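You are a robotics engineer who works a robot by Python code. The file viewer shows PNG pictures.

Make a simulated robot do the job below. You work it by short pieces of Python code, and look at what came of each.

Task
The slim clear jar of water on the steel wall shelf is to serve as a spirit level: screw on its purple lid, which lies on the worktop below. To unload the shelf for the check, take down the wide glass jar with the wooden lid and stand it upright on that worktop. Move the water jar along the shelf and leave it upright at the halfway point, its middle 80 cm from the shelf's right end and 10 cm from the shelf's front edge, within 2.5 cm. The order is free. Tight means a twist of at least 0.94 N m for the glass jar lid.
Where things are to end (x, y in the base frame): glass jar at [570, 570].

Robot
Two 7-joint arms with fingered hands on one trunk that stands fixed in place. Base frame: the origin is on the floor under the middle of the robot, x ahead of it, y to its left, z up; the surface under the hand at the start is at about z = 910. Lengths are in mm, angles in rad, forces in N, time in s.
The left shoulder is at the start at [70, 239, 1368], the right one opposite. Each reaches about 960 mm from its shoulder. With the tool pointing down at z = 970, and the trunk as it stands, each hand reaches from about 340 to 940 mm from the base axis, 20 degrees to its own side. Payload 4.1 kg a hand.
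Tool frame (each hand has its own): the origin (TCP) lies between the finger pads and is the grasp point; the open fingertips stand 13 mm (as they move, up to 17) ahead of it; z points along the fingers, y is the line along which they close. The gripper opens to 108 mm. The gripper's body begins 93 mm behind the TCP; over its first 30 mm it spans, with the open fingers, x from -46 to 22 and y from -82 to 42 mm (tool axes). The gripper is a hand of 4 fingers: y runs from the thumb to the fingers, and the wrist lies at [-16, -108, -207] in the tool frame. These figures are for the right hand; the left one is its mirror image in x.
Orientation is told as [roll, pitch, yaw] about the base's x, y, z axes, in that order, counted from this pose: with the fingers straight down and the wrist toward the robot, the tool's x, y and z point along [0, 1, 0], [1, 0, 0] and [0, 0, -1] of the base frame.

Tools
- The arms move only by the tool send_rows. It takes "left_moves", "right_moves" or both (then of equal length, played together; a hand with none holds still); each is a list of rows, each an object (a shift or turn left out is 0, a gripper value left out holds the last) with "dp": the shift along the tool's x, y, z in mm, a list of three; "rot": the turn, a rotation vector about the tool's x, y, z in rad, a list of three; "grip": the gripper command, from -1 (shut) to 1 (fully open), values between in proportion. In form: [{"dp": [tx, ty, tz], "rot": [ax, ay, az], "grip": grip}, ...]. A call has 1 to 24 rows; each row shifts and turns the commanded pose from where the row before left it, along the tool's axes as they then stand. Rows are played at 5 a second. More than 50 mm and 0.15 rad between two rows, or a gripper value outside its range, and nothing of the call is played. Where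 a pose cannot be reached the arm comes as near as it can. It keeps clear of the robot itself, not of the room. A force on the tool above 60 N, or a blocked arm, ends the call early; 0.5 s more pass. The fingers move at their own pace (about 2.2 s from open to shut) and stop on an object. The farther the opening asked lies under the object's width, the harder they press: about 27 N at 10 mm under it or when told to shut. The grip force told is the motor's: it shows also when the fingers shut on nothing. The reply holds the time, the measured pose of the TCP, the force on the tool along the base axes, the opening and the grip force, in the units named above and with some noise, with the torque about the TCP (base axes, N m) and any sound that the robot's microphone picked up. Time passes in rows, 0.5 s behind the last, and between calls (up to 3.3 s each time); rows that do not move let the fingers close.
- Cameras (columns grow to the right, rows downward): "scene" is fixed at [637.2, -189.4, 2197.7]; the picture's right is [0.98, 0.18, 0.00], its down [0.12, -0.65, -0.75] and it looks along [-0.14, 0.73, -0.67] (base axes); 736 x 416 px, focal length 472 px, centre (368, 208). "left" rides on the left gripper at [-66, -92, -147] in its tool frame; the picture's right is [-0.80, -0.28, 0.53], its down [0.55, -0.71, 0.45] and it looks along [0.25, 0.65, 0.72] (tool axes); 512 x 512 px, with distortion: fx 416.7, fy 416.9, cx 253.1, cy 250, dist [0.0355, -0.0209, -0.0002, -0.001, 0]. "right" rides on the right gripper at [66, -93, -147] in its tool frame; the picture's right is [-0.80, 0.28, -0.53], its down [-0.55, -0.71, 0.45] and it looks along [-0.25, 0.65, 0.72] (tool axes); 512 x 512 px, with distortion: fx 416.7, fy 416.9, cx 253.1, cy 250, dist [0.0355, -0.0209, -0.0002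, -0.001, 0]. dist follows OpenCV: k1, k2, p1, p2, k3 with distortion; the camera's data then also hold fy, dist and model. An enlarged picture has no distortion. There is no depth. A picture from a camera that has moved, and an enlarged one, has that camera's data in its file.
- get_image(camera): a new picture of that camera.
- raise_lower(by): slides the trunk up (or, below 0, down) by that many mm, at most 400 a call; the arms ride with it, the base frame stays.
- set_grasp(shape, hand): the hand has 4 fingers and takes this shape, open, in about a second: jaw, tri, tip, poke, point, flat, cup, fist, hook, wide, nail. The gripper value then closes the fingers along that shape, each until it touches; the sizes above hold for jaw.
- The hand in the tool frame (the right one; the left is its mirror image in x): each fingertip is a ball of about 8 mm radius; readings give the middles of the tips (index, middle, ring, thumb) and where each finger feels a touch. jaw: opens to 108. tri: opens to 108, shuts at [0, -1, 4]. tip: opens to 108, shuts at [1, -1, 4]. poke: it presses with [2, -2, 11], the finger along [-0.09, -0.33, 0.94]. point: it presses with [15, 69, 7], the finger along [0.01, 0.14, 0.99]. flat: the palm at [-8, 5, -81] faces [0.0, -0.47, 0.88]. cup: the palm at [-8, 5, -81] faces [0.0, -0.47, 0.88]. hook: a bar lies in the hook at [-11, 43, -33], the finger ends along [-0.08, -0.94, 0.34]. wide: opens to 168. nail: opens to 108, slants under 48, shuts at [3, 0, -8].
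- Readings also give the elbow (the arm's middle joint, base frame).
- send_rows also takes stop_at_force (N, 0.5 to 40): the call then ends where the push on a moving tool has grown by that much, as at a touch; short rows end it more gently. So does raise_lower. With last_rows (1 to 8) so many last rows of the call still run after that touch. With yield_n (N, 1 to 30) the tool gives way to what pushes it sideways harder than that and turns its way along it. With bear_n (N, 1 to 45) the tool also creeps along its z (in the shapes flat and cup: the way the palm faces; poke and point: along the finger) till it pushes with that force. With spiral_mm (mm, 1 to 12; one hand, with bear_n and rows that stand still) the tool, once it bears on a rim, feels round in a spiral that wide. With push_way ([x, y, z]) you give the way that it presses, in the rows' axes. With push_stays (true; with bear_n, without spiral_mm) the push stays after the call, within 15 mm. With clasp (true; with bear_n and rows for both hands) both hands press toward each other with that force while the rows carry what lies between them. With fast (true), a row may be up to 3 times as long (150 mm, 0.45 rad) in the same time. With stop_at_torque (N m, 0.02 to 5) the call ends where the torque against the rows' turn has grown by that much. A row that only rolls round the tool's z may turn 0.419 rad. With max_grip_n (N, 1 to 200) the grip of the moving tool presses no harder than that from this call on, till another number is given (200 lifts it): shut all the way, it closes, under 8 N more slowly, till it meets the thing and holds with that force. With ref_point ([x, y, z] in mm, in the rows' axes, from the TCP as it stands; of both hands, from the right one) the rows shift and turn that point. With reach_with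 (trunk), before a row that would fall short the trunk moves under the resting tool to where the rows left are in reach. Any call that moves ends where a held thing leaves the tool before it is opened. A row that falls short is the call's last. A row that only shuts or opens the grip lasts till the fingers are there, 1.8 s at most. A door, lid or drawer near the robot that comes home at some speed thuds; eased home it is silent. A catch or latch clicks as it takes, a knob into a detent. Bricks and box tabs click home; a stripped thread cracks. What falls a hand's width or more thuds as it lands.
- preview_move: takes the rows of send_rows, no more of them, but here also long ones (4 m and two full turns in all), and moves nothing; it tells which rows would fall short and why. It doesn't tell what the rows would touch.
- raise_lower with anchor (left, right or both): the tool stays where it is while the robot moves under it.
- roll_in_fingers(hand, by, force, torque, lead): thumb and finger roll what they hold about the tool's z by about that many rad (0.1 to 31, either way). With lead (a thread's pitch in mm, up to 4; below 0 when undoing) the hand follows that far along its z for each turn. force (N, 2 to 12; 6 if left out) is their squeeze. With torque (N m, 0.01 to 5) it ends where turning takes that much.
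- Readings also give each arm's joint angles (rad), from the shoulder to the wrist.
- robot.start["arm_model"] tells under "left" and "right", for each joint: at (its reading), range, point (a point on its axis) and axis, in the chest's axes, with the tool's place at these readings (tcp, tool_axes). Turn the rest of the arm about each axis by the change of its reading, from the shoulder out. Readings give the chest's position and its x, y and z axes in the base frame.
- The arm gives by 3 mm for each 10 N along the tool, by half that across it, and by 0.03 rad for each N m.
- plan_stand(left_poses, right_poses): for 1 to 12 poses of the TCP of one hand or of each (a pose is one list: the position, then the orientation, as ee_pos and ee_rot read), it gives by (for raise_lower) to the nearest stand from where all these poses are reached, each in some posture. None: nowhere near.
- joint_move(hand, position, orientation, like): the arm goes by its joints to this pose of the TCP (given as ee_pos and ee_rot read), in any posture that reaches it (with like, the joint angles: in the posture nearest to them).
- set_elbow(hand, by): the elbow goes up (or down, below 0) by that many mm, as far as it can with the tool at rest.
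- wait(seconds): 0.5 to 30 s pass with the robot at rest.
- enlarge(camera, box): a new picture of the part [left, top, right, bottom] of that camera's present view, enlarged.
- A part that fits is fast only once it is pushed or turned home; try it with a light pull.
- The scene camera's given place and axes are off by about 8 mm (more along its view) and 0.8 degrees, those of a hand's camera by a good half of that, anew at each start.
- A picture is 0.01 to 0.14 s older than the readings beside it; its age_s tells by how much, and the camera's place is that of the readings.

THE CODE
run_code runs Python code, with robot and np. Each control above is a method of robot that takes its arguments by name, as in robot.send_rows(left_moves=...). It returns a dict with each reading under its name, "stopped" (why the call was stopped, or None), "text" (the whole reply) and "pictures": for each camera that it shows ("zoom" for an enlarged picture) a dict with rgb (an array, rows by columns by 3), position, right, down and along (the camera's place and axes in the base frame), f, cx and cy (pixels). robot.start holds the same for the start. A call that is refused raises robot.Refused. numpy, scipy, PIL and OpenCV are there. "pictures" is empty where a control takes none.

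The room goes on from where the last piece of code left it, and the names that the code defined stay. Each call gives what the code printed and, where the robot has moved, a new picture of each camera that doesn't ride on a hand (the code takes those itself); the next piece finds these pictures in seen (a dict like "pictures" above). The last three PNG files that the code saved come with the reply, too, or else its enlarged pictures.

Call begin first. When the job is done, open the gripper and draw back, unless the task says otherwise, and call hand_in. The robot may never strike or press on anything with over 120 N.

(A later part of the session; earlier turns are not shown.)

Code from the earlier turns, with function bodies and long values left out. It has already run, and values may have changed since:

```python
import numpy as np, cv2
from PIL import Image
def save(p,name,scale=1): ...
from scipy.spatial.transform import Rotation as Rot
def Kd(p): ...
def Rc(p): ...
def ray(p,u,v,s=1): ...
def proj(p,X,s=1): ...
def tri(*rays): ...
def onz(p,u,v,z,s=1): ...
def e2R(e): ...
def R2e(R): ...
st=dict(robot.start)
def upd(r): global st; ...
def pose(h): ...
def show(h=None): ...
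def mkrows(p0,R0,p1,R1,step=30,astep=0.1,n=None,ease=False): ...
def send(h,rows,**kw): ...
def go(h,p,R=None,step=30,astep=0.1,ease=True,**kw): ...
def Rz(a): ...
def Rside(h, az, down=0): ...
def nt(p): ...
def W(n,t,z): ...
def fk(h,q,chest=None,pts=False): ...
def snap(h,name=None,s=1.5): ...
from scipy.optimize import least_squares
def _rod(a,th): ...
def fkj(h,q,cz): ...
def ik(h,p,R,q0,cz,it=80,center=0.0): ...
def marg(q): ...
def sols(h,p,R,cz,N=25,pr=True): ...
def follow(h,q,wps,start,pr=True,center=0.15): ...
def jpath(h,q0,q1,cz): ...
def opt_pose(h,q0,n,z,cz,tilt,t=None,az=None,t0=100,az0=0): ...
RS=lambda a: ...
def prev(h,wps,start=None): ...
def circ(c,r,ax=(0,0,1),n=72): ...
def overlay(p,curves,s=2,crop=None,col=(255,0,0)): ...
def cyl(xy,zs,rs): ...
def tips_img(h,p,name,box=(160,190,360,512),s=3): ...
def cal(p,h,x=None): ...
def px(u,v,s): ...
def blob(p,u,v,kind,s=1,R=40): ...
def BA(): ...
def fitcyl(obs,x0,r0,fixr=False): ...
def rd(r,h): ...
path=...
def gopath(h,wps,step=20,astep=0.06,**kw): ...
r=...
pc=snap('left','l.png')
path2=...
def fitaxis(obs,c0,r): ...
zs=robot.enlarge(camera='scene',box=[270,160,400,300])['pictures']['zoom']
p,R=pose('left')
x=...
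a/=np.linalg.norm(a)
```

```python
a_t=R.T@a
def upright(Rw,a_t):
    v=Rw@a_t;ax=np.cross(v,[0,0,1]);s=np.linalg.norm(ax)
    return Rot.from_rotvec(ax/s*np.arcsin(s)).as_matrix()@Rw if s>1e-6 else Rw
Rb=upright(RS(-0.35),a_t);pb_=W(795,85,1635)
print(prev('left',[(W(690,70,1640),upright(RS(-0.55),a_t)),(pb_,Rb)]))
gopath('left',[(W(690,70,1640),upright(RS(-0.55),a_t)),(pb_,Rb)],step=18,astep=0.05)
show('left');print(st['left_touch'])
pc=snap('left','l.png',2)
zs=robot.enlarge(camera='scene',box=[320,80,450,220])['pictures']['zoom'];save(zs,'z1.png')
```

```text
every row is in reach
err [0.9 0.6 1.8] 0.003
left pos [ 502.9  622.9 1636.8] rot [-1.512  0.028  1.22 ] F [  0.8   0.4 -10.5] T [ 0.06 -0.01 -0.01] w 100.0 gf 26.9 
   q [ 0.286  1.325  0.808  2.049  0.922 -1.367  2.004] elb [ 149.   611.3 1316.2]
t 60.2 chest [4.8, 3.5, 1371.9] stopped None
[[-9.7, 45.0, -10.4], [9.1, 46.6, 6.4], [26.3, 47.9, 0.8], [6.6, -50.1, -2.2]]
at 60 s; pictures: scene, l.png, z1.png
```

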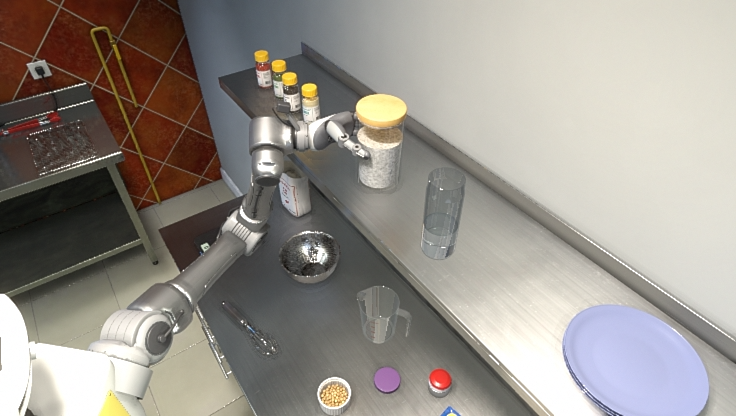

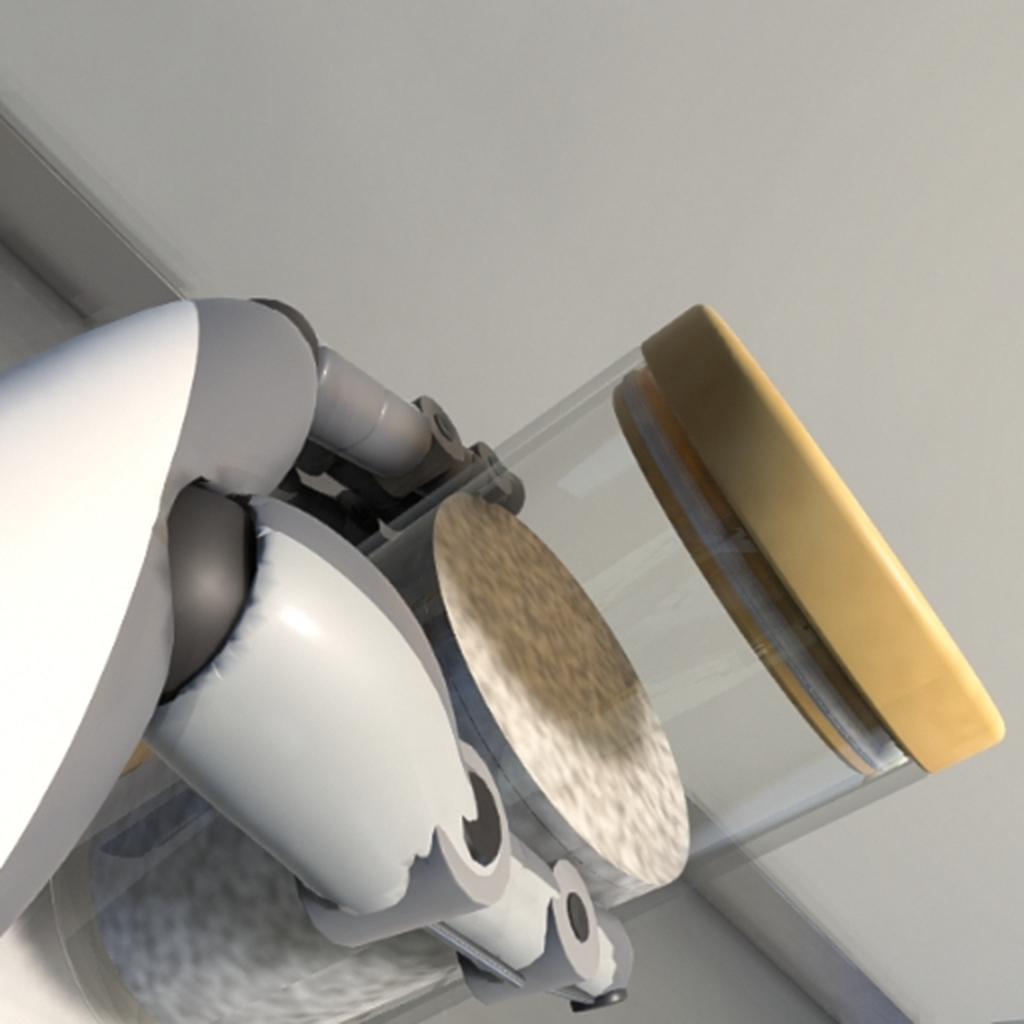

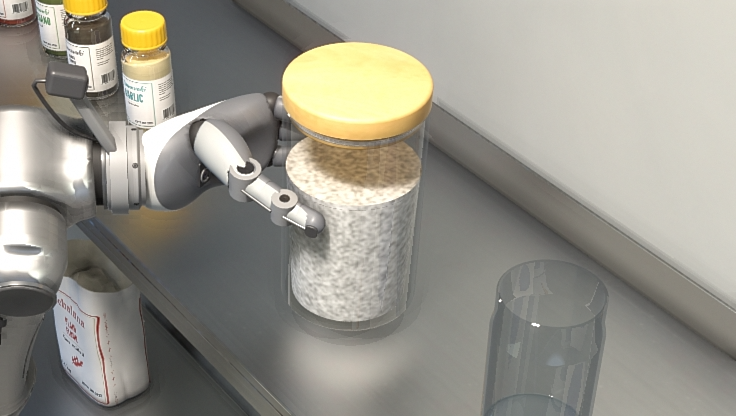

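```python
r=go('left',pb_+[0,0,-40],Rb,step=3,ease=False,stop_at_force=7)
r=upd(robot.wait(seconds=0.6));rd(r,'left')
```

```text
STOPPED: stopped in row 11 (left hand): the force on the tool changed by as much as was asked; the commanded pose now lies on the row's line, as far along as the tool got
off by [-1.946 -0.954 14.3  ] 0.004
time: 63.5
left_ee_pos: [500.2, 621.1, 1609.5]
left_ee_rot: [-1.516, 0.031, 1.219]
left_wrist_force: [-1.7, 0.0, -7.5]
left_mean force: [-0.89, 0.21, -6.5]
left_ft_torque: [-0.03, -0.02, 0.0]
left_gripper_width: 100.4
left_grip_force: 27.3
left_shape: wide
left_fingertips: [[-9.2, 55.8, 5.6], [8.6, 52.7, 5.6], [25.3, 53.6, 2.6], [7.5, -55.3, 3.1]]
left_touch: [[-10.1, 44.2, -10.3], [9.3, 47.2, 5.9], [25.1, 48.7, 0.8], [5.8, -50.4, -1.4]]
left_joint angles: [0.255, 1.257, 0.826, 2.098, 0.892, -1.365, 1.991]
left_elbow: [147.1, 606.4, 1288.4]
chest position: [3.0, 2.5, 1373.1]
at 64 s; pictures: scene
```

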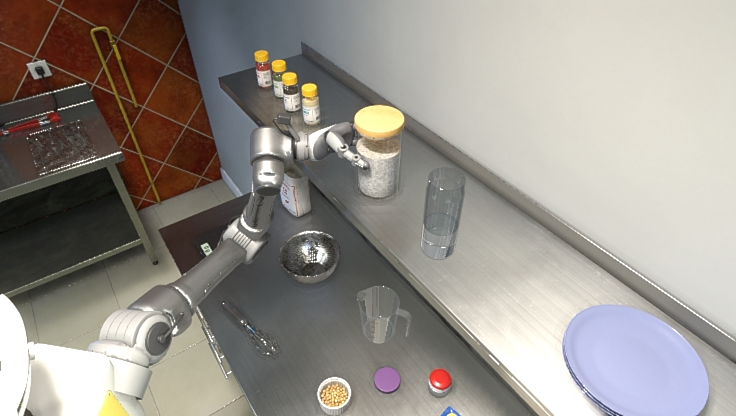

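```python
def shift(h,d,n=1,**kw):
    p,R=pose(h);d=R.T@np.array(d,float)/n
    return send(h,[{'dp':[float(x) for x in d]} for i in range(n)],**kw)
r=shift('left',[0,0,-1.8],2);print(r['left_wrist_force'])
r=send('left',[{'grip':0.25},{},{'grip':0.45},{},{'grip':0.6},{}]);show('left')
pc=snap('left','l.png',2)
zs=robot.enlarge(camera='scene',box=[320,80,450,220])['pictures']['zoom'];save(zs,'z1.png')
```

```text
[0.8, 1.6, -0.6]
left pos [ 501.2  623.  1609.5] rot [-1.51   0.025  1.217] F [ 0.1 -0.5 -0.4] T [-0.01  0.   -0.01] w 135.2 gf 0.0 
   q [ 0.253  1.255  0.827  2.089  0.894 -1.36   1.977] elb [ 145.7  604.6 1287.2]
t 68.1 chest [4.0, 1.8, 1372.5] stopped None
at 68 s; pictures: scene, l.png, z1.png
```

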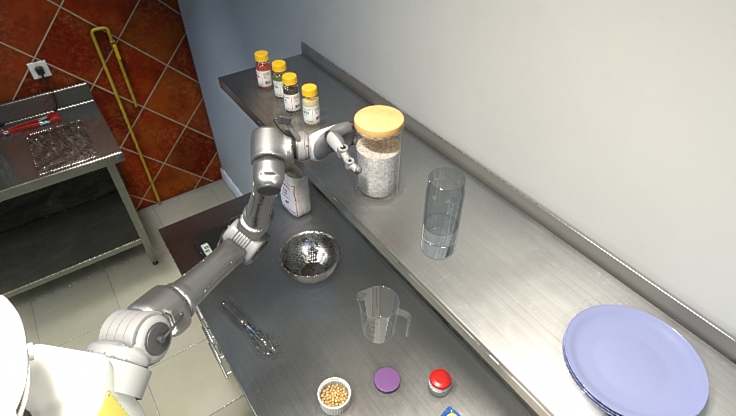

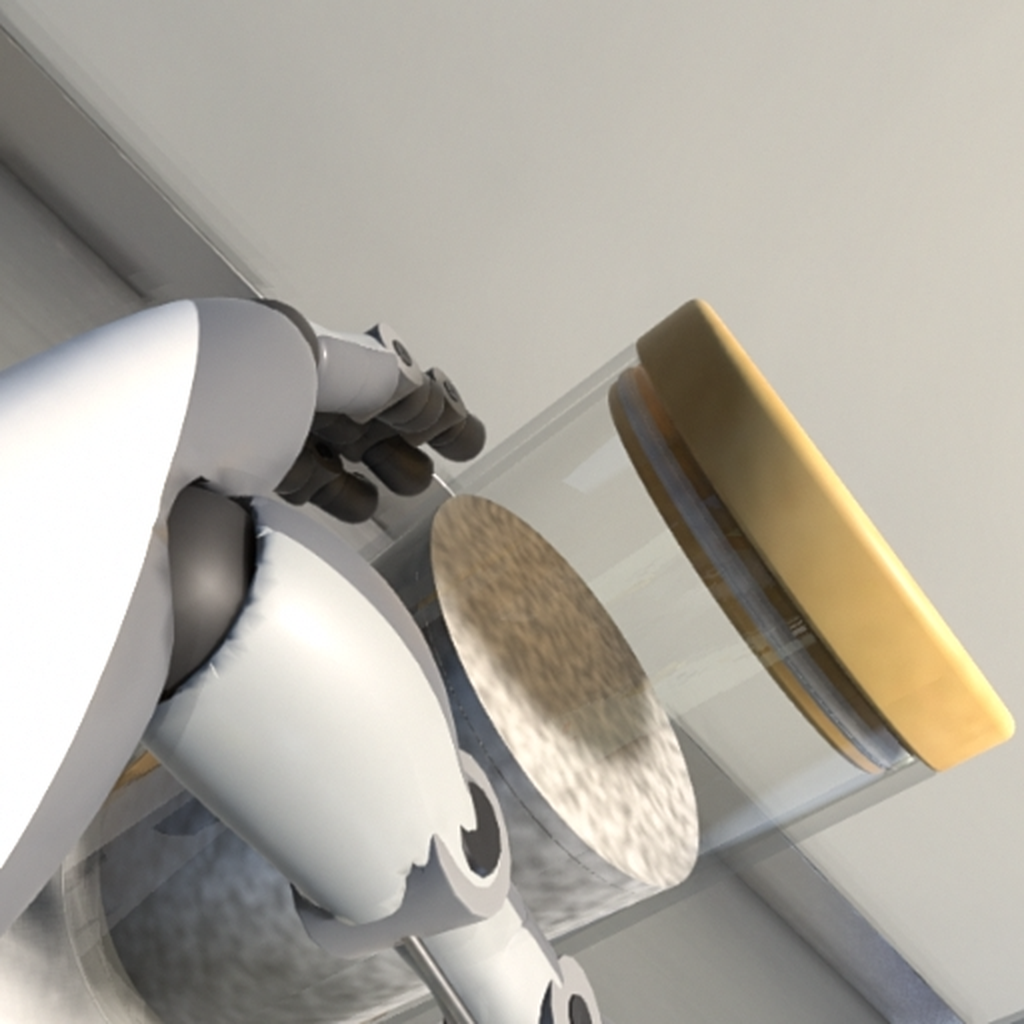

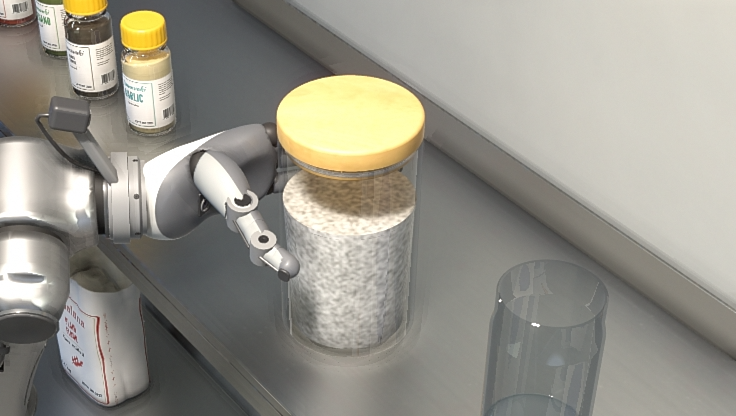

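```python
x=fitcyl([(cal(pc,'left'),2,[(665,320),(975,756),(600,371),(390,540),(900,791),(700,885)]),(cal(zs,'scene'),1,[(277,120),(425,120)])],[505,620],49)
WJ2=x[:2].copy();p,R=pose('left');print(R.T@(np.r_[WJ2,p[2]]-p))
def spheres(h,q,cz):
    p,R,P,J=fkj(h,q,cz);A=J[3:].T
    a6=A[5];f=P[5]-P[4];f=f-(f@A[4])*A[4];a6=-f/np.linalg.norm(f)   # toward the forearm side
    S=[]
    def cap(a,b,r,nm,n=8):
        for u in np.linspace(0,1,n):S.append((a+(b-a)*u,r,nm))
    cap(P[1],P[3],62,'upper');cap(P[3],P[5]+65*a6,50,'fore');cap(P[5]-10*a6,P[5]+72*a6,50,'wrist',4)
    sx=1 if h=='right' else -1
    cap(P[5],p+R@[-13*sx,-15,-100],42,'palm',4);S.append((p+R@[66*sx,-93,-150],25,'cam'))
    return S,a6
def boxd(X,lo,hi): return np.linalg.norm(np.maximum(0,np.maximum(np.array(lo)-X,X-np.array(hi))))
BOX={'shelf':([688,-800,1475],[1000,800,1522]),'top':([375,-950,0],[1000,950,912]),'whisk':([425,165,900],[525,460,968])}
def clear(h,q=None,cz=None,pr=True):
    q=st[h+'_joint angles'] if q is None else q;cz=st['chest position'][2] if cz is None else cz
    S,a6=spheres(h,q,cz);o={k:min((round(boxd(nt(c),*b)-r),nm) for c,r,nm in S) for k,b in BOX.items()}
    if pr: print('   clear',o,'a6',nt(a6).round(2))
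    return o
clear('left')
for q in([-0.83,0.47,0.37,2.,0.83,0.06,1.33],[-0.32,1.52,-1.14,1.39,-1.62,-1.29,-1.54],[-0.32,1.52,-1.14,1.39,1.52,1.29,1.6]):
    for (n,t,az) in((630,230,-0.55),(600,130,0.2),(640,220,-0.2)):
        qq,e,P=ik('left',W(n,t,1010),Rside('left',az,0.1),q,1400,center=0.5);print((n,t,az),qq.round(2),round(e),nt(P[3]).round(),nt(P[5]).round());clear('left',qq,1400)
```

```text
cyl [500.3 615.1  48.8] [788.7  81.1   0. ] res [ 0.6 -0.   0.3 -1.8 -0.2 -0.8  1.2  0.7]
[ 0.075 -7.735  1.948]
   clear {'shelf': (42, 'palm'), 'top': (315, 'upper'), 'whisk': (259, 'upper')} a6 [-0.45 -0.79 -0.41]
(630, 230, -0.55) [-0.85  0.79  0.05  1.7   0.64  0.61  1.69] 0 [ 215.  466. 1227.] [ 476.  407. 1015.]
   clear {'shelf': (400, 'cam'), 'top': (40, 'wrist'), 'whisk': (-16, 'wrist')} a6 [-0.63 -0.75 -0.17]
(600, 130, 0.2) [-0.39 -0.4   0.62  2.06 -0.19 -0.02  1.59] 38 [  54.   91. 1055.] [ 381.  167. 1022.]
   clear {'shelf': (418, 'upper'), 'top': (51, 'wrist'), 'whisk': (10, 'palm')} a6 [ 0.04 -0.99 -0.12]
(640, 220, -0.2) [-0.74  0.3   0.35  1.92  0.62  0.15  1.43] 0 [ 112.  364. 1120.] [ 435.  333. 1015.]
   clear {'shelf': (410, 'cam'), 'top': (52, 'wrist'), 'whisk': (-4, 'wrist')} a6 [-0.32 -0.94  0.08]
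(630, 230, -0.55) [-0.35  1.48 -1.14  1.39 -1.63 -1.39 -1.51] 0 [ 449.  422. 1345.] [ 476.  407. 1015.]
   clear {'shelf': (210, 'upper'), 'top': (51, 'wrist'), 'whisk': (-5, 'wrist')} a6 [0.64 0.76 0.12]
(600, 130, 0.2) [-0.46  1.04 -0.79  1.91 -1.08 -1.59 -2.46] 0 [ 356.  423. 1210.] [ 367.  155. 1015.]
   clear {'shelf': (363, 'upper'), 'top': (2, 'wrist'), 'whisk': (-3, 'palm')} a6 [-0.1   0.67 -0.74]
(640, 220, -0.2) [-0.41  1.43 -1.07  1.62 -1.28 -1.42 -1.8 ] 0 [ 435.  430. 1332.] [ 435.  333. 1015.]
   clear {'shelf': (229, 'upper'), 'top': (40, 'wrist'), 'whisk': (-16, 'wrist')} a6 [ 0.31  0.93 -0.17]
(630, 230, -0.55) [-0.42  1.5  -1.05  1.81  1.57  1.37  1.23] 0 [ 443.  428. 1356.] [ 476.  407. 1015.]
   clear {'shelf': (211, 'upper'), 'top': (50, 'wrist'), 'whisk': (-6, 'wrist')} a6 [-0.59 -0.76  0.27]
(600, 130, 0.2) [-0.71  0.62 -0.12  2.25  2.04  1.1   0.07] 0 [ 200.  419. 1157.] [ 367.  154. 1015.]
   clear {'shelf': (422, 'upper'), 'top': (43, 'wrist'), 'whisk': (-3, 'palm')} a6 [ 0.09 -0.12  0.99]
(640, 220, -0.2) [-0.5   1.44 -0.84  2.01  1.94  1.4   0.94] 0 [ 427.  437. 1342.] [ 435.  333. 1015.]
   clear {'shelf': (231, 'upper'), 'top': (47, 'wrist'), 'whisk': (-9, 'wrist')} a6 [-0.24 -0.81  0.54]
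at 68 s; pictures: none, as the robot has not moved
```

```python
x=fitcyl([(cal(pc,'left'),2,[(665,320),(975,756),(600,371),(390,540),(900,791),(700,885)])],[505,620],49,fixr=True)
WJ2=x[:2].copy();p,R=pose('left');print(R.T@(np.r_[WJ2,p[2]]-p))
Rg2=Rside('left',-0.35,0.12)
zh=np.array([np.cos(-0.35),np.sin(-0.35),0]);yh=Rg2[:,1]
c=p+4*zh-3.5*yh;c[2]=1620
go('left',c-2*zh,Rg2,step=4,astep=0.02)
pg2=c+20*zh
r=go('left',pg2,Rg2,step=3,ease=False,stop_at_force=2.5);rd(r,'left');clear('left')
pc=snap('left','l.png',1.5)
```

```text
cyl [502.2 615.4  49. ] [790.3  80.1   0. ] res [ 0.9  0.3  0.6 -1.5  0.1 -0.5]
[-0.047 -6.771  3.562]
time: 71.8
left_ee_pos: [521.9, 610.4, 1620.6]
left_ee_rot: [-1.444, 0.005, 1.221]
left_wrist_force: [-0.3, -0.7, -0.6]
left_ft_torque: [-0.01, 0.01, 0.0]
left_gripper_width: 135.2
left_grip_force: 0.1
left_shape: wide
left_fingertips: [[-8.8, 74.4, -3.8], [9.7, 74.8, -4.4], [27.8, 74.7, -8.0], [9.3, -74.3, -4.0]]
left_joint angles: [0.29, 1.339, 0.731, 2.049, 0.901, -1.356, 1.997]
left_elbow: [149.9, 611.6, 1318.0]
left joints allow a turn about the tool's z of: [1.222, -2.094]
chest position: [4.0, 1.7, 1372.5]
   clear {'shelf': (60, 'palm'), 'top': (347, 'upper'), 'whisk': (291, 'upper')} a6 [-0.45 -0.75 -0.47]
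at 72 s; pictures: scene, l.png
```

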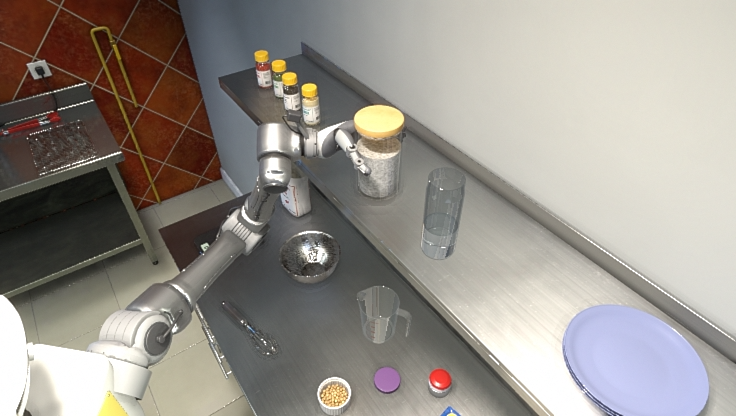

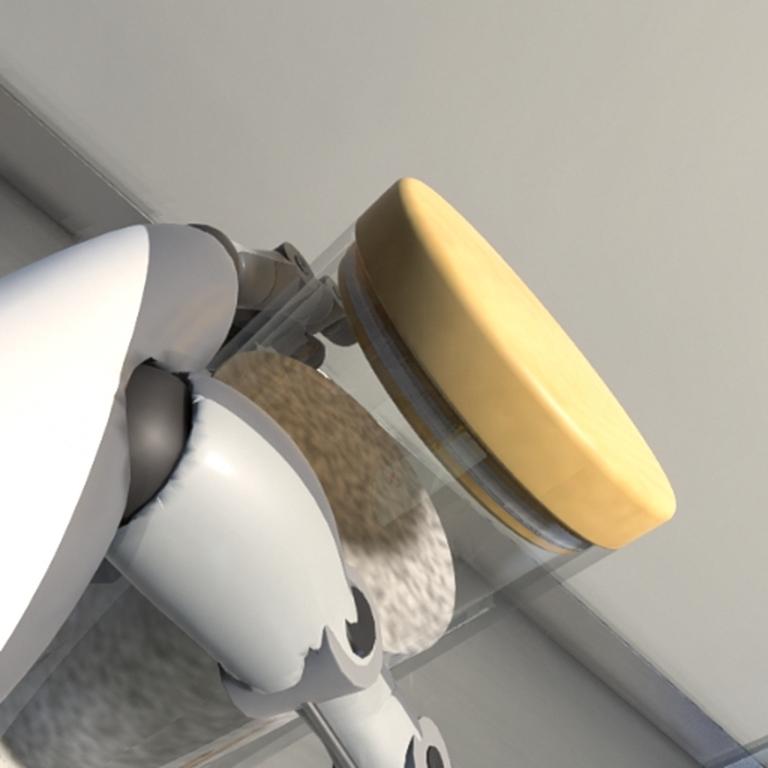

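```python
r=send('left',[{'grip':0.35},{},{'grip':0.22},{}]);rd(r,'left')
r=send('left',[{'grip':-1},{},{}]);r=upd(robot.wait(seconds=2.5));rd(r,'left')
pa=snap('left','l.png',1.5)
```

```text
time: 73.5
left_ee_pos: [522.1, 612.3, 1620.0]
left_ee_rot: [-1.445, 0.005, 1.219]
left_wrist_force: [-0.5, 5.0, 0.8]
left_mean force: [-0.59, 1.68, 0.25]
left_ft_torque: [-0.07, 0.04, -0.07]
left_gripper_width: 117.7
left_grip_force: 4.8
left_shape: wide
left_fingertips: [[-8.4, 62.9, 2.8], [10.3, 62.4, 3.1], [27.1, 58.6, 1.3], [7.8, -63.5, -1.6]]
left_touch: [[-10.5, 39.7, -49.7], -, -, [-0.8, -38.7, -53.2]]
left_joint angles: [0.291, 1.34, 0.731, 2.047, 0.902, -1.356, 1.995]
left_elbow: [149.9, 611.6, 1318.0]
left joints allow a turn about the tool's z of: [1.222, -2.094]
chest position: [3.7, 2.8, 1372.9]
time: 77.1
left_ee_pos: [522.2, 612.4, 1619.9]
left_ee_rot: [-1.446, 0.005, 1.219]
left_wrist_force: [-1.4, 3.0, 0.6]
left_mean force: [-0.53, 2.97, 0.44]
left_ft_torque: [-0.07, 0.01, -0.07]
left_gripper_width: 117.2
left_grip_force: 4.7
left_shape: wide
left_fingertips: [[-9.6, 64.9, 2.0], [10.3, 62.4, 3.1], [27.1, 58.6, 1.3], [7.3, -63.4, -0.7]]
left_touch: [[-11.1, 40.1, -49.1], -, -, [-1.6, -38.5, -53.5]]
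left_joint angles: [0.291, 1.34, 0.731, 2.047, 0.904, -1.358, 1.995]
left_elbow: [149.9, 611.6, 1318.0]
chest position: [3.8, 2.9, 1372.9]
at 77 s; pictures: scene, l.png
```

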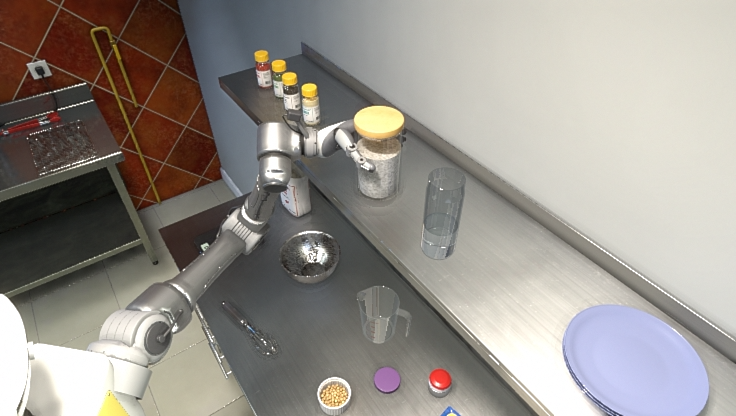

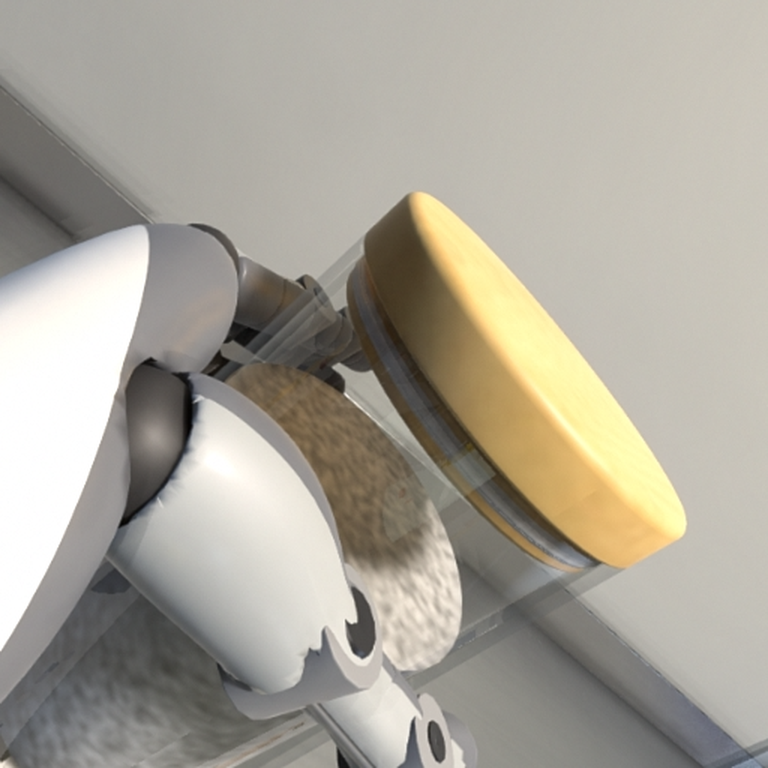

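```python
r=send('left',[{'grip':0.5},{}])
p,R=pose('left')
Rg2=Rside('left',-0.35,0.05)
pg2=p-13*zh-1.0*yh;pg2[2]=1622
go('left',pg2,Rg2,step=4,astep=0.02)
r=send('left',[{'grip':0.35},{},{'grip':0.22},{},{'grip':0.15},{}]);rd(r,'left')
r=send('left',[{'grip':-1},{},{}]);r=upd(robot.wait(seconds=2.5));rd(r,'left')
pa=snap('left','l.png',1.5)
```

```text
time: 82.9
left_ee_pos: [510.5, 614.3, 1620.7]
left_ee_rot: [-1.525, 0.003, 1.227]
left_wrist_force: [0.0, -0.4, -0.6]
left_mean force: [-0.23, -0.51, -0.09]
left_ft_torque: [-0.03, 0.0, 0.01]
left_gripper_width: 95.9
left_grip_force: 0.0
left_shape: wide
left_fingertips: [[-7.9, 59.8, 3.6], [9.0, 57.6, 3.8], [27.6, 58.5, -0.7], [6.7, -57.9, 2.5]]
left_touch: [[-9.8, 50.4, -13.7], -, -, [4.7, -46.4, -21.1]]
left_joint angles: [0.283, 1.278, 0.777, 2.087, 0.86, -1.34, 2.007]
left_elbow: [152.6, 609.7, 1296.5]
left joints allow a turn about the tool's z of: [1.222, -1.396]
chest position: [2.9, 0.8, 1371.3]
time: 86.5
left_ee_pos: [509.9, 614.5, 1620.4]
left_ee_rot: [-1.525, 0.004, 1.227]
left_wrist_force: [-1.4, -0.5, -0.8]
left_mean force: [-1.13, -0.21, 0.03]
left_ft_torque: [-0.03, -0.01, 0.02]
left_gripper_width: 94.9
left_grip_force: 27.2
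left_shape: wide
left_fingertips: [[-8.8, 56.8, 4.3], [9.4, 54.6, 4.1], [26.8, 54.5, -0.2], [5.8, -53.4, 2.5]]
left_touch: [[-10.4, 50.0, -12.9], [9.0, 49.1, 4.0], [26.9, 50.2, -0.4], [6.4, -49.0, 1.5]]
left_joint angles: [0.283, 1.278, 0.778, 2.087, 0.859, -1.34, 2.007]
left_elbow: [152.2, 606.3, 1296.2]
chest position: [3.4, 2.0, 1372.1]
at 87 s; pictures: scene, l.png
```

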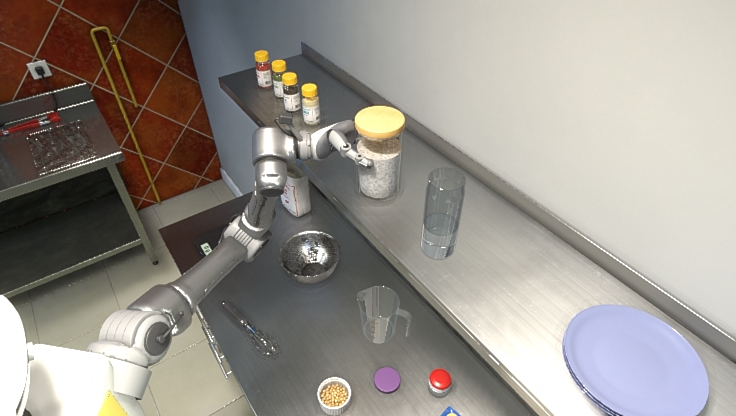

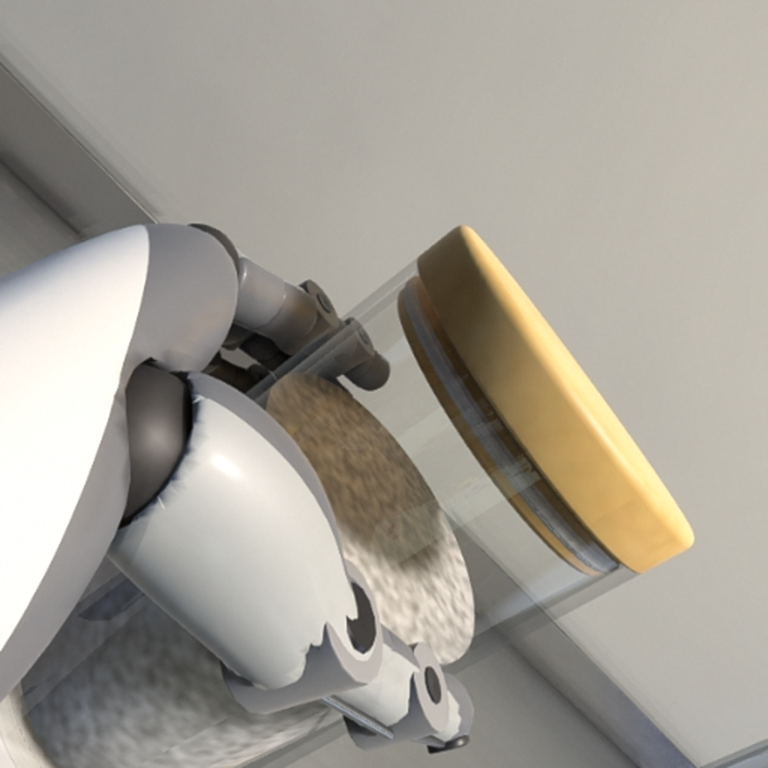

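```python
def lidpts(p):
    hsv=cv2.cvtColor(p['rgb'],cv2.COLOR_RGB2HSV).astype(int);m=((hsv[...,0]>12)&(hsv[...,0]<32)&(hsv[...,1]>95)&(hsv[...,2]>80)).astype(np.uint8)
    m[:,:285]=0;m=cv2.morphologyEx(m,cv2.MORPH_OPEN,np.ones((3,3),np.uint8))
    n,lab,stt,cen=cv2.connectedComponentsWithStats(m);k=1+np.argmax(stt[1:,4]);v,u=np.nonzero(lab==k)
    return (u[v<=v.min()+1].mean().round(1),v.min()),(u.max(),v[u>=u.max()-1].mean().round(1))
RS=lambda a:Rside('left',a,0.05)
print(lidpts(pa))
go('left',pg2+[0,0,22],Rg2,step=4)
pb=snap('left');print(lidpts(pb),st['left_wrist_force'])
go('left',W(750,70,1645),RS(-0.5),step=12,astep=0.04)
r=upd(robot.wait(seconds=3));pc=snap('left');print(lidpts(pc),r['left_touch'],r['left_grip_force'])
Image.fromarray(np.hstack([pa['rgb'],pc['rgb']])).save('ab.png')
path2=[(W(580,-80,1645),RS(-0.85)),(W(570,-280,1560),RS(-1.1)),(W(570,-320,1270),RS(-1.1)),(W(600,-50,1170),RS(-0.8)),(W(630,220,1110),RS(-0.5)),(W(630,220,1005),RS(-0.5))]
print(prev('left',path2))
```

```text
((np.float64(310.3), np.int64(153)), (np.int64(458), np.float64(362.0)))
((np.float64(309.6), np.int64(154)), (np.int64(456), np.float64(362.2))) [-0.4, 0.3, -10.4]
((np.float64(310.3), np.int64(154)), (np.int64(455), np.float64(364.7))) [[-9.1, 49.4, -11.8], [9.0, 49.7, 4.0], [26.4, 50.3, -0.5], [6.0, -49.1, 1.2]] 26.6
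every row is in reach
at 94 s; pictures: scene, ab.png
```

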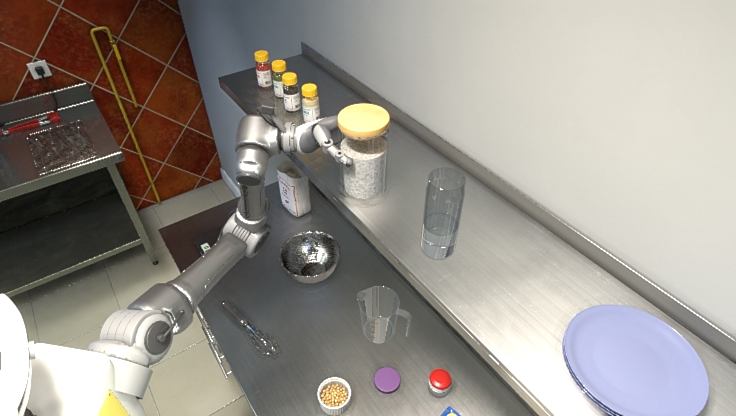

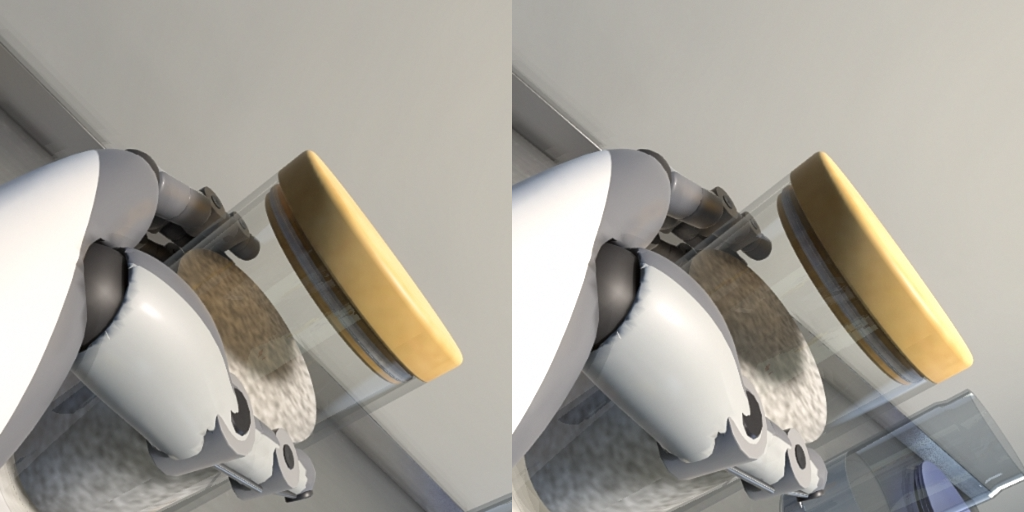

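```python
for p,R in [(W(660,30,1645),RS(-0.65))]+path2[:3]:
    r=go('left',p,R,step=18,astep=0.05)
    pc=snap('left');print(nt(pose('left')[0]).round(),st['left_touch'],st['left_grip_force'],st['left_joint angles']);clear('left')
    if r['stopped']:break
save(pc,'l.png',1.5);print(lidpts(pc))
print(prev('left',path2[3:]))
```

```text
off by [-0.277  0.396 -3.   ] 0.006
[ 660.   30. 1642.] [[-9.5, 49.9, -11.9], [9.3, 49.3, 3.8], [27.9, 50.3, -0.5], [6.2, -47.6, 0.9]] 26.8 [0.33, 1.295, 0.951, 2.306, 1.229, -1.478, 2.073]
   clear {'shelf': (91, 'palm'), 'top': (338, 'upper'), 'whisk': (282, 'upper')} a6 [-0.62 -0.59 -0.51]
[ 580.  -80. 1648.] [[-10.4, 50.0, -12.3], [8.4, 49.0, 4.4], [26.3, 49.8, -0.1], [5.3, -48.6, 2.3]] 27.0 [0.461, 1.398, 0.677, 2.44, 1.243, -1.307, 2.327]
   clear {'shelf': (115, 'upper'), 'top': (384, 'upper'), 'whisk': (329, 'upper')} a6 [-0.6  -0.36 -0.71]
[ 569. -279. 1560.] [[-9.6, 50.5, -11.1], [9.4, 49.7, 4.7], [27.7, 50.8, 0.1], [5.5, -47.9, 2.4]] 26.7 [0.803, 1.187, -0.169, 2.374, 0.778, -1.011, 2.412]
   clear {'shelf': (71, 'palm'), 'top': (353, 'upper'), 'whisk': (305, 'upper')} a6 [-0.62 -0.18 -0.77]
[ 569. -323. 1271.] [[-9.7, 51.1, -12.6], [8.4, 50.6, 4.4], [28.0, 50.6, -0.1], [5.8, -48.1, 1.9]] 27.2 [0.257, 0.73, -0.377, 2.25, 0.143, -0.627, 2.194]
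   clear {'shelf': (183, 'cam'), 'top': (128, 'upper'), 'whisk': (72, 'upper')} a6 [-0.75 -0.24 -0.61]
((np.float64(309.8), np.int64(154)), (np.int64(453), np.float64(364.9)))
every row is in reach
at 107 s; pictures: scene, l.png
```

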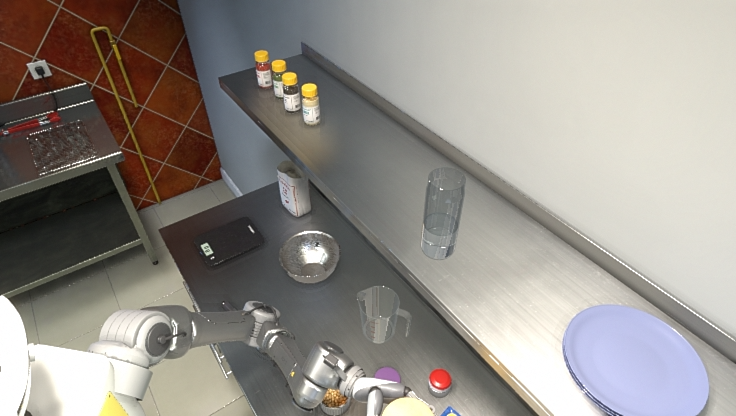

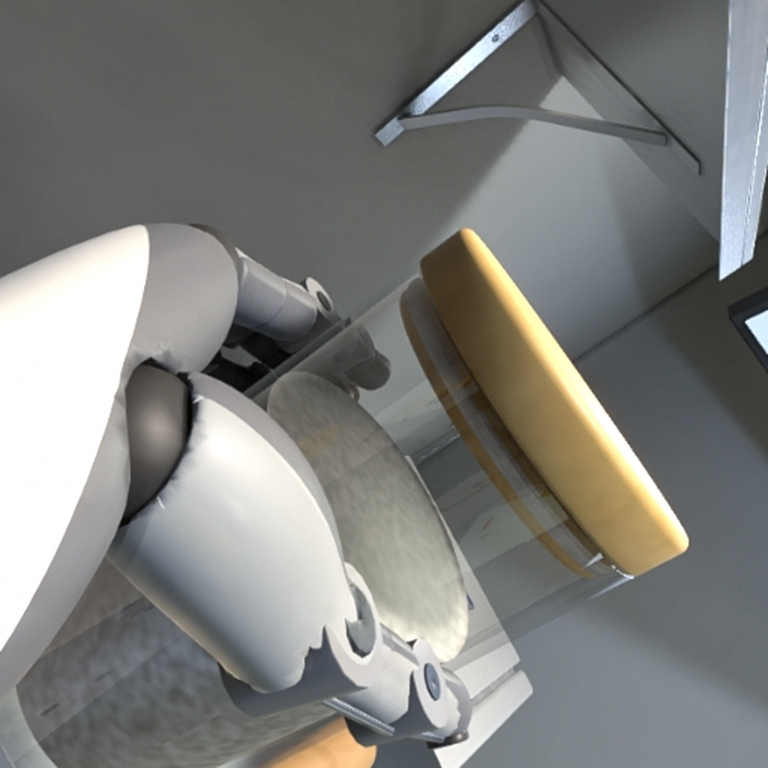

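```python
for p,R in [(W(585,-185,1220),RS(-0.95)),(W(600,-50,1170),RS(-0.8)),(W(620,90,1140),RS(-0.65)),(W(630,220,1110),RS(-0.5))]:
    r=go('left',p,R,step=20,astep=0.05)
    print(nt(pose('left')[0]).round(),st['left_touch'],st['left_grip_force'],st['left_joint angles']);o=clear('left')
    if r['stopped'] or o['top'][0]<60:break
pc=snap('left');save(pc,'l.png',1.5);print(lidpts(pc))
zs=robot.enlarge(camera='scene',box=[180,200,460,416])['pictures']['zoom']
Image.fromarray(overlay(cal(zs,'scene'),[circ(W(630,213,910),49)],s=1.5)).save('z1.png')
```

```text
[ 587. -185. 1219.] [[-10.1, 50.6, -12.7], [9.0, 50.3, 3.7], [26.3, 51.2, -0.1], [6.4, -48.4, 1.7]] 27.2 [-0.175, 0.759, -0.147, 2.354, 0.073, -0.449, 2.178]
   clear {'shelf': (222, 'cam'), 'top': (120, 'upper'), 'whisk': (72, 'upper')} a6 [-0.72 -0.35 -0.6 ]
[ 599.  -50. 1169.] [[-9.8, 50.6, -13.9], [8.7, 49.8, 4.3], [27.0, 51.4, 0.6], [6.0, -48.3, 2.5]] 26.6 [-0.553, 0.675, 0.08, 2.339, 0.086, -0.194, 2.115]
   clear {'shelf': (268, 'cam'), 'top': (162, 'fore'), 'whisk': (111, 'fore')} a6 [-0.69 -0.48 -0.54]
[ 620.   90. 1140.] [[-9.9, 51.2, -13.1], [8.7, 50.0, 4.6], [26.8, 50.9, 0.6], [6.3, -47.8, 2.1]] 27.4 [-0.812, 0.651, 0.278, 2.199, 0.188, 0.103, 2.091]
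   clear {'shelf': (289, 'cam'), 'top': (138, 'wrist'), 'whisk': (82, 'wrist')} a6 [-0.62 -0.58 -0.53]
[ 629.  220. 1110.] [[-9.3, 51.4, -12.6], [8.8, 49.6, 4.0], [26.2, 50.8, 0.4], [5.8, -46.9, 2.6]] 26.4 [-0.929, 0.585, 0.398, 1.984, 0.166, 0.333, 2.171]
   clear {'shelf': (321, 'cam'), 'top': (101, 'wrist'), 'whisk': (45, 'wrist')} a6 [-0.5  -0.64 -0.59]
((np.float64(311.3), np.int64(154)), (np.int64(451), np.float64(365.4)))
at 118 s; pictures: scene, l.png, z1.png
```

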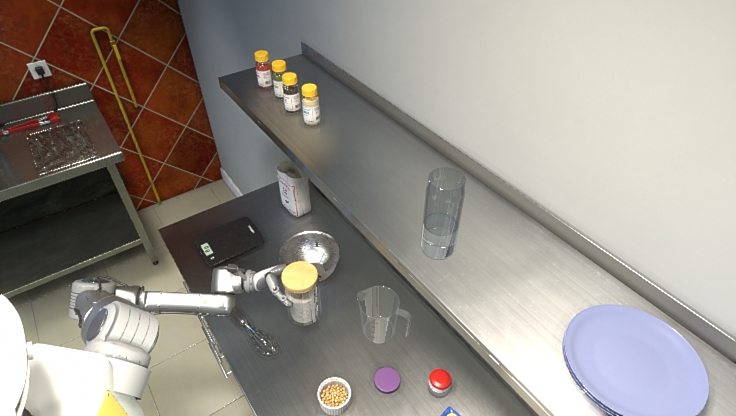

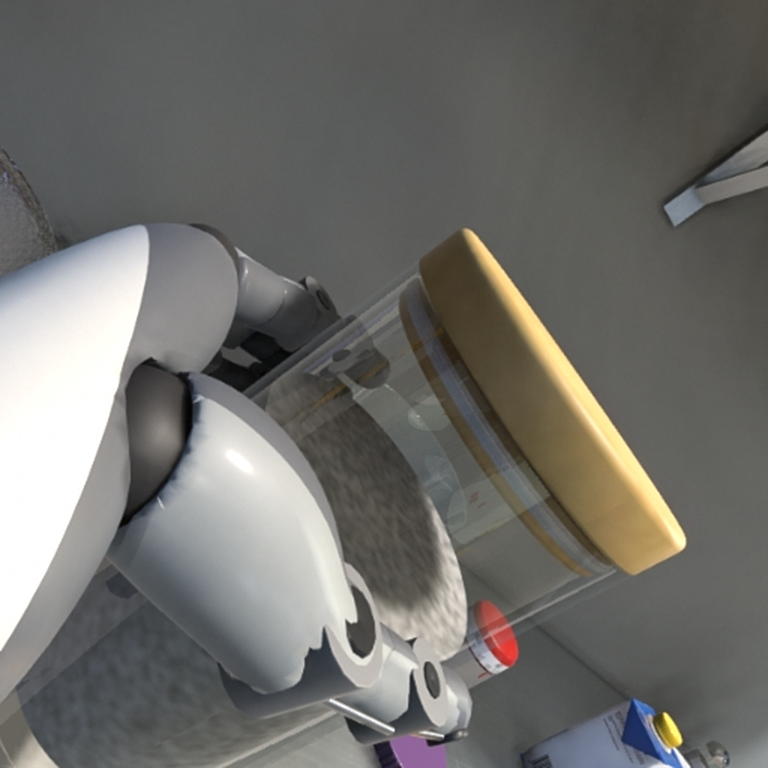

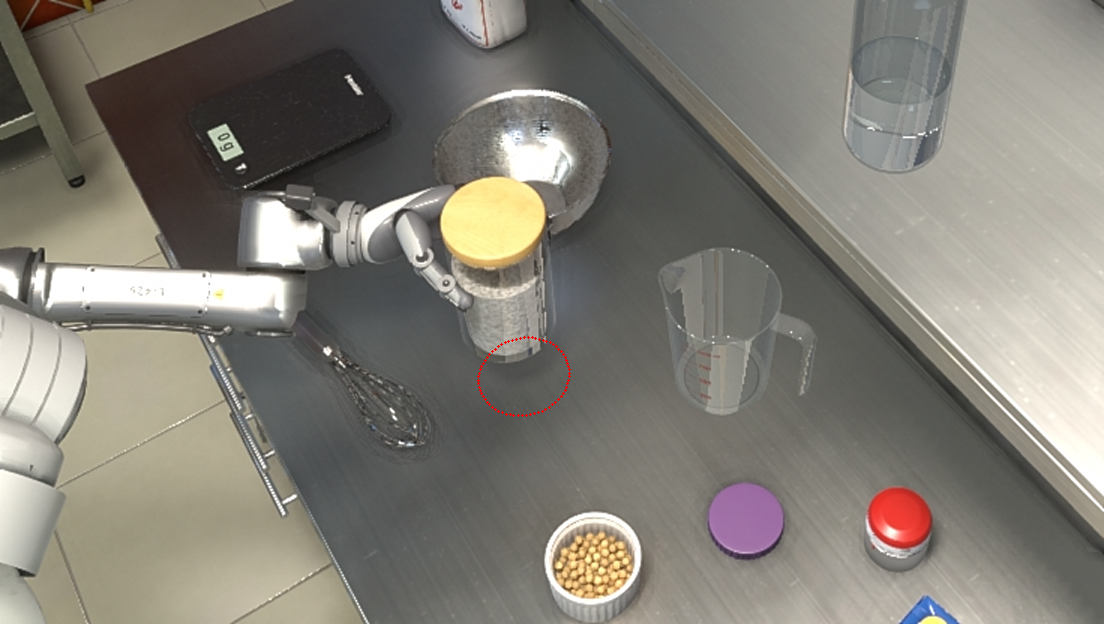

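```python
def swivel(h,p,R,q0,cz,sgn,N=14,ds=0.2):
    q,e,P=ik(h,p,R,q0,cz);out=[];nv=None
    for i in range(N):
        pp,RR,P,J=fkj(h,q,cz);J[:3]/=300;v=np.linalg.svd(J)[2][-1]
        if nv is None:
            dz=fkj(h,q+0.01*v,cz)[2][3][2]-P[3][2];v=v*np.sign(dz)*sgn
        elif v@nv<0:v=-v
        nv=v;o=clear(h,q,cz,pr=False);print(q.round(2),'m %.2f'%marg(q),'e %.0f'%e,nt(P[3]).round(),o,nt(spheres(h,q,cz)[1]).round(2))
        q,e,P=ik(h,p,R,q+ds*v,cz)
q=np.array(st['left_joint angles']);print(nt(st['left_elbow']),st['chest position'])
swivel('left',W(640,215,1012),RS(-0.5),q,1370,1,N=12,ds=0.3)
print();swivel('left',W(640,215,1110),RS(-0.5),q,1370,1,N=12,ds=0.3)
```

```text
[ 144.533  453.963 1186.5  ] [2.5, 1.8, 1372.5]
[-0.78  0.55  0.27  1.72  0.16  0.48  2.07] m 0.37 e 0 [ 168.  425. 1137.] {'shelf': (404, 'cam'), 'top': (8, 'wrist'), 'whisk': (-48, 'wrist')} [-0.53 -0.68 -0.51]
[-0.82  0.62  0.21  1.77  0.37  0.47  1.9 ] m 0.33 e 0 [ 178.  440. 1156.] {'shelf': (404, 'cam'), 'top': (19, 'wrist'), 'whisk': (-37, 'wrist')} [-0.57 -0.75 -0.35]
[-0.85  0.69  0.16  1.81  0.59  0.49  1.72] m 0.30 e 0 [ 191.  455. 1178.] {'shelf': (404, 'cam'), 'top': (31, 'wrist'), 'whisk': (-25, 'wrist')} [-0.59 -0.79 -0.18]
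[-0.88  0.78  0.1   1.84  0.81  0.53  1.56] m 0.28 e 0 [ 210.  469. 1202.] {'shelf': (404, 'cam'), 'top': (43, 'fore'), 'whisk': (-13, 'fore')} [-0.6  -0.8  -0.01]
[-0.9   0.89  0.03  1.86  1.01  0.61  1.41] m 0.25 e 0 [ 237.  481. 1230.] {'shelf': (404, 'cam'), 'top': (43, 'wrist'), 'whisk': (-13, 'wrist')} [-0.59 -0.8   0.13]
[-0.91  1.03 -0.07  1.88  1.19  0.74  1.31] m 0.24 e 0 [ 272.  488. 1261.] {'shelf': (403, 'cam'), 'top': (42, 'wrist'), 'whisk': (-14, 'wrist')} [-0.57 -0.79  0.23]
[-0.9   1.17 -0.2   1.89  1.34  0.89  1.24] m 0.26 e 0 [ 314.  486. 1291.] {'shelf': (354, 'upper'), 'top': (41, 'wrist'), 'whisk': (-15, 'wrist')} [-0.56 -0.77  0.29]
[-0.84  1.31 -0.36  1.89  1.45  1.04  1.21] m 0.31 e 0 [ 357.  475. 1315.] {'shelf': (305, 'upper'), 'top': (41, 'wrist'), 'whisk': (-15, 'wrist')} [-0.55 -0.77  0.33]
[-0.74  1.42 -0.55  1.9   1.54  1.18  1.2 ] m 0.41 e 0 [ 395.  460. 1331.] {'shelf': (264, 'upper'), 'top': (41, 'wrist'), 'whisk': (-15, 'wrist')} [-0.55 -0.76  0.34]
[-0.61  1.5  -0.76  1.91  1.6   1.29  1.2 ] m 0.54 e 0 [ 425.  442. 1341.] {'shelf': (233, 'upper'), 'top': (41, 'wrist'), 'whisk': (-15, 'wrist')} [-0.55 -0.76  0.34]
[-0.45  1.55 -0.99  1.91  1.65  1.39  1.2 ] m 0.60 e 0 [ 448.  426. 1346.] {'shelf': (210, 'upper'), 'top': (41, 'wrist'), 'whisk': (-15, 'wrist')} [-0.55 -0.77  0.33]
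[-0.28  1.58 -1.21  1.92  1.68  1.46  1.21] m 0.54 e 0 [ 467.  411. 1349.] {'shelf': (192, 'upper'), 'top': (41, 'wrist'), 'whisk': (-15, 'wrist')} [-0.55 -0.77  0.33]

[-0.91  0.61  0.4   1.97  0.17  0.32  2.18] m 0.24 e 0 [ 155.  454. 1182.] {'shelf': (317, 'cam'), 'top': (100, 'wrist'), 'whisk': (44, 'wrist')} [-0.5  -0.63 -0.59]
[-0.94  0.65  0.37  2.01  0.39  0.31  1.99] m 0.21 e 0 [ 161.  464. 1198.] {'shelf': (317, 'cam'), 'top': (111, 'wrist'), 'whisk': (55, 'wrist')} [-0.55 -0.71 -0.43]
[-0.97  0.7   0.35  2.05  0.61  0.31  1.8 ] m 0.18 e 0 [ 168.  474. 1216.] {'shelf': (317, 'cam'), 'top': (124, 'wrist'), 'whisk': (68, 'wrist')} [-0.58 -0.77 -0.25]
[-1.01  0.76  0.34  2.08  0.83  0.33  1.61] m 0.14 e 0 [ 179.  484. 1238.] {'shelf': (317, 'cam'), 'top': (137, 'wrist'), 'whisk': (81, 'wrist')} [-0.6  -0.8  -0.07]
[-1.05  0.85  0.32  2.1   1.04  0.39  1.45] m 0.10 e 0 [ 196.  495. 1266.] {'shelf': (317, 'cam'), 'top': (141, 'wrist'), 'whisk': (85, 'wrist')} [-0.59 -0.8   0.1 ]
[-1.11  0.97  0.27  2.11  1.23  0.51  1.32] m 0.04 e 0 [ 224.  504. 1302.] {'shelf': (317, 'cam'), 'top': (140, 'wrist'), 'whisk': (84, 'wrist')} [-0.57 -0.79  0.22]
[-1.15  1.08  0.23  2.12  1.35  0.63  1.25] m 0.00 e 0 [ 253.  507. 1333.] {'shelf': (317, 'cam'), 'top': (139, 'wrist'), 'whisk': (83, 'wrist')} [-0.56 -0.78  0.28]
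[-1.15  1.09  0.22  2.12  1.35  0.64  1.25] m 0.00 e 2 [ 255.  506. 1335.] {'shelf': (316, 'cam'), 'top': (139, 'wrist'), 'whisk': (83, 'wrist')} [-0.56 -0.78  0.29]
[-1.15  1.09  0.22  2.12  1.35  0.64  1.25] m 0.00 e 3 [ 256.  506. 1335.] {'shelf': (316, 'cam'), 'top': (139, 'wrist'), 'whisk': (83, 'wrist')} [-0.56 -0.78  0.29]
[-1.15  1.09  0.22  2.12  1.35  0.64  1.25] m 0.00 e 3 [ 256.  506. 1335.] {'shelf': (316, 'cam'), 'top': (139, 'wrist'), 'whisk': (83, 'wrist')} [-0.56 -0.78  0.29]
[-1.15  1.09  0.22  2.12  1.35  0.64  1.25] m 0.00 e 3 [ 256.  506. 1335.] {'shelf': (316, 'cam'), 'top': (139, 'wrist'), 'whisk': (83, 'wrist')} [-0.56 -0.78  0.29]
[-1.15  1.09  0.22  2.12  1.35  0.64  1.25] m 0.00 e 3 [ 256.  506. 1335.] {'shelf': (316, 'cam'), 'top': (139, 'wrist'), 'whisk': (83, 'wrist')} [-0.56 -0.78  0.29]
at 118 s; pictures: none, as the robot has not moved
```

```python
go('left',W(642,222,1085),RS(-0.58),step=12,astep=0.04)
r=upd(robot.set_elbow(hand='left',by=70));show('left');clear('left')
go('left',W(642,222,1045),RS(-0.58),step=8,astep=0.04);show('left');clear('left')
print(st['left_touch'])
zs=robot.enlarge(camera='scene',box=[180,200,460,416])['pictures']['zoom'];save(zs,'z1.png',1.5)
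pc=snap('left');save(pc,'l.png',2);print(lidpts(pc))
```

```text
left pos [ 298.9  610.7 1087. ] rot [-1.521  0.     0.998] F [  0.4   0.  -10.7] T [-0.04 -0.03 -0.02] w 93.9 gf 27.0 
   q [-1.004  0.878  0.234  1.96   0.787  0.504  1.679] elb [-201.5  502.  1257.2]
t 121.7 chest [2.4, 2.7, 1370.6] stopped None
   clear {'shelf': (329, 'cam'), 'top': (111, 'wrist'), 'whisk': (55, 'wrist')} a6 [-0.65 -0.75 -0.14]
left pos [ 296.3  610.5 1043.6] rot [-1.523  0.004  0.987] F [  0.6   0.  -11.6] T [-0.06 -0.04  0.01] w 93.9 gf 27.2 
   q [-0.937  0.881  0.124  1.85   0.757  0.59   1.677] elb [-185.7  504.7 1236.6]
t 123.8 chest [2.3, 2.6, 1370.7] stopped None
   clear {'shelf': (367, 'cam'), 'top': (69, 'wrist'), 'whisk': (13, 'wrist')} a6 [-0.66 -0.74 -0.14]
[[-10.7, 51.2, -12.9], [8.5, 50.5, 3.7], [27.5, 50.7, -0.4], [5.8, -47.1, 2.3]]
((np.float64(312.8), np.int64(155)), (np.int64(452), np.float64(365.7)))
at 124 s; pictures: scene, z1.png, l.png
```

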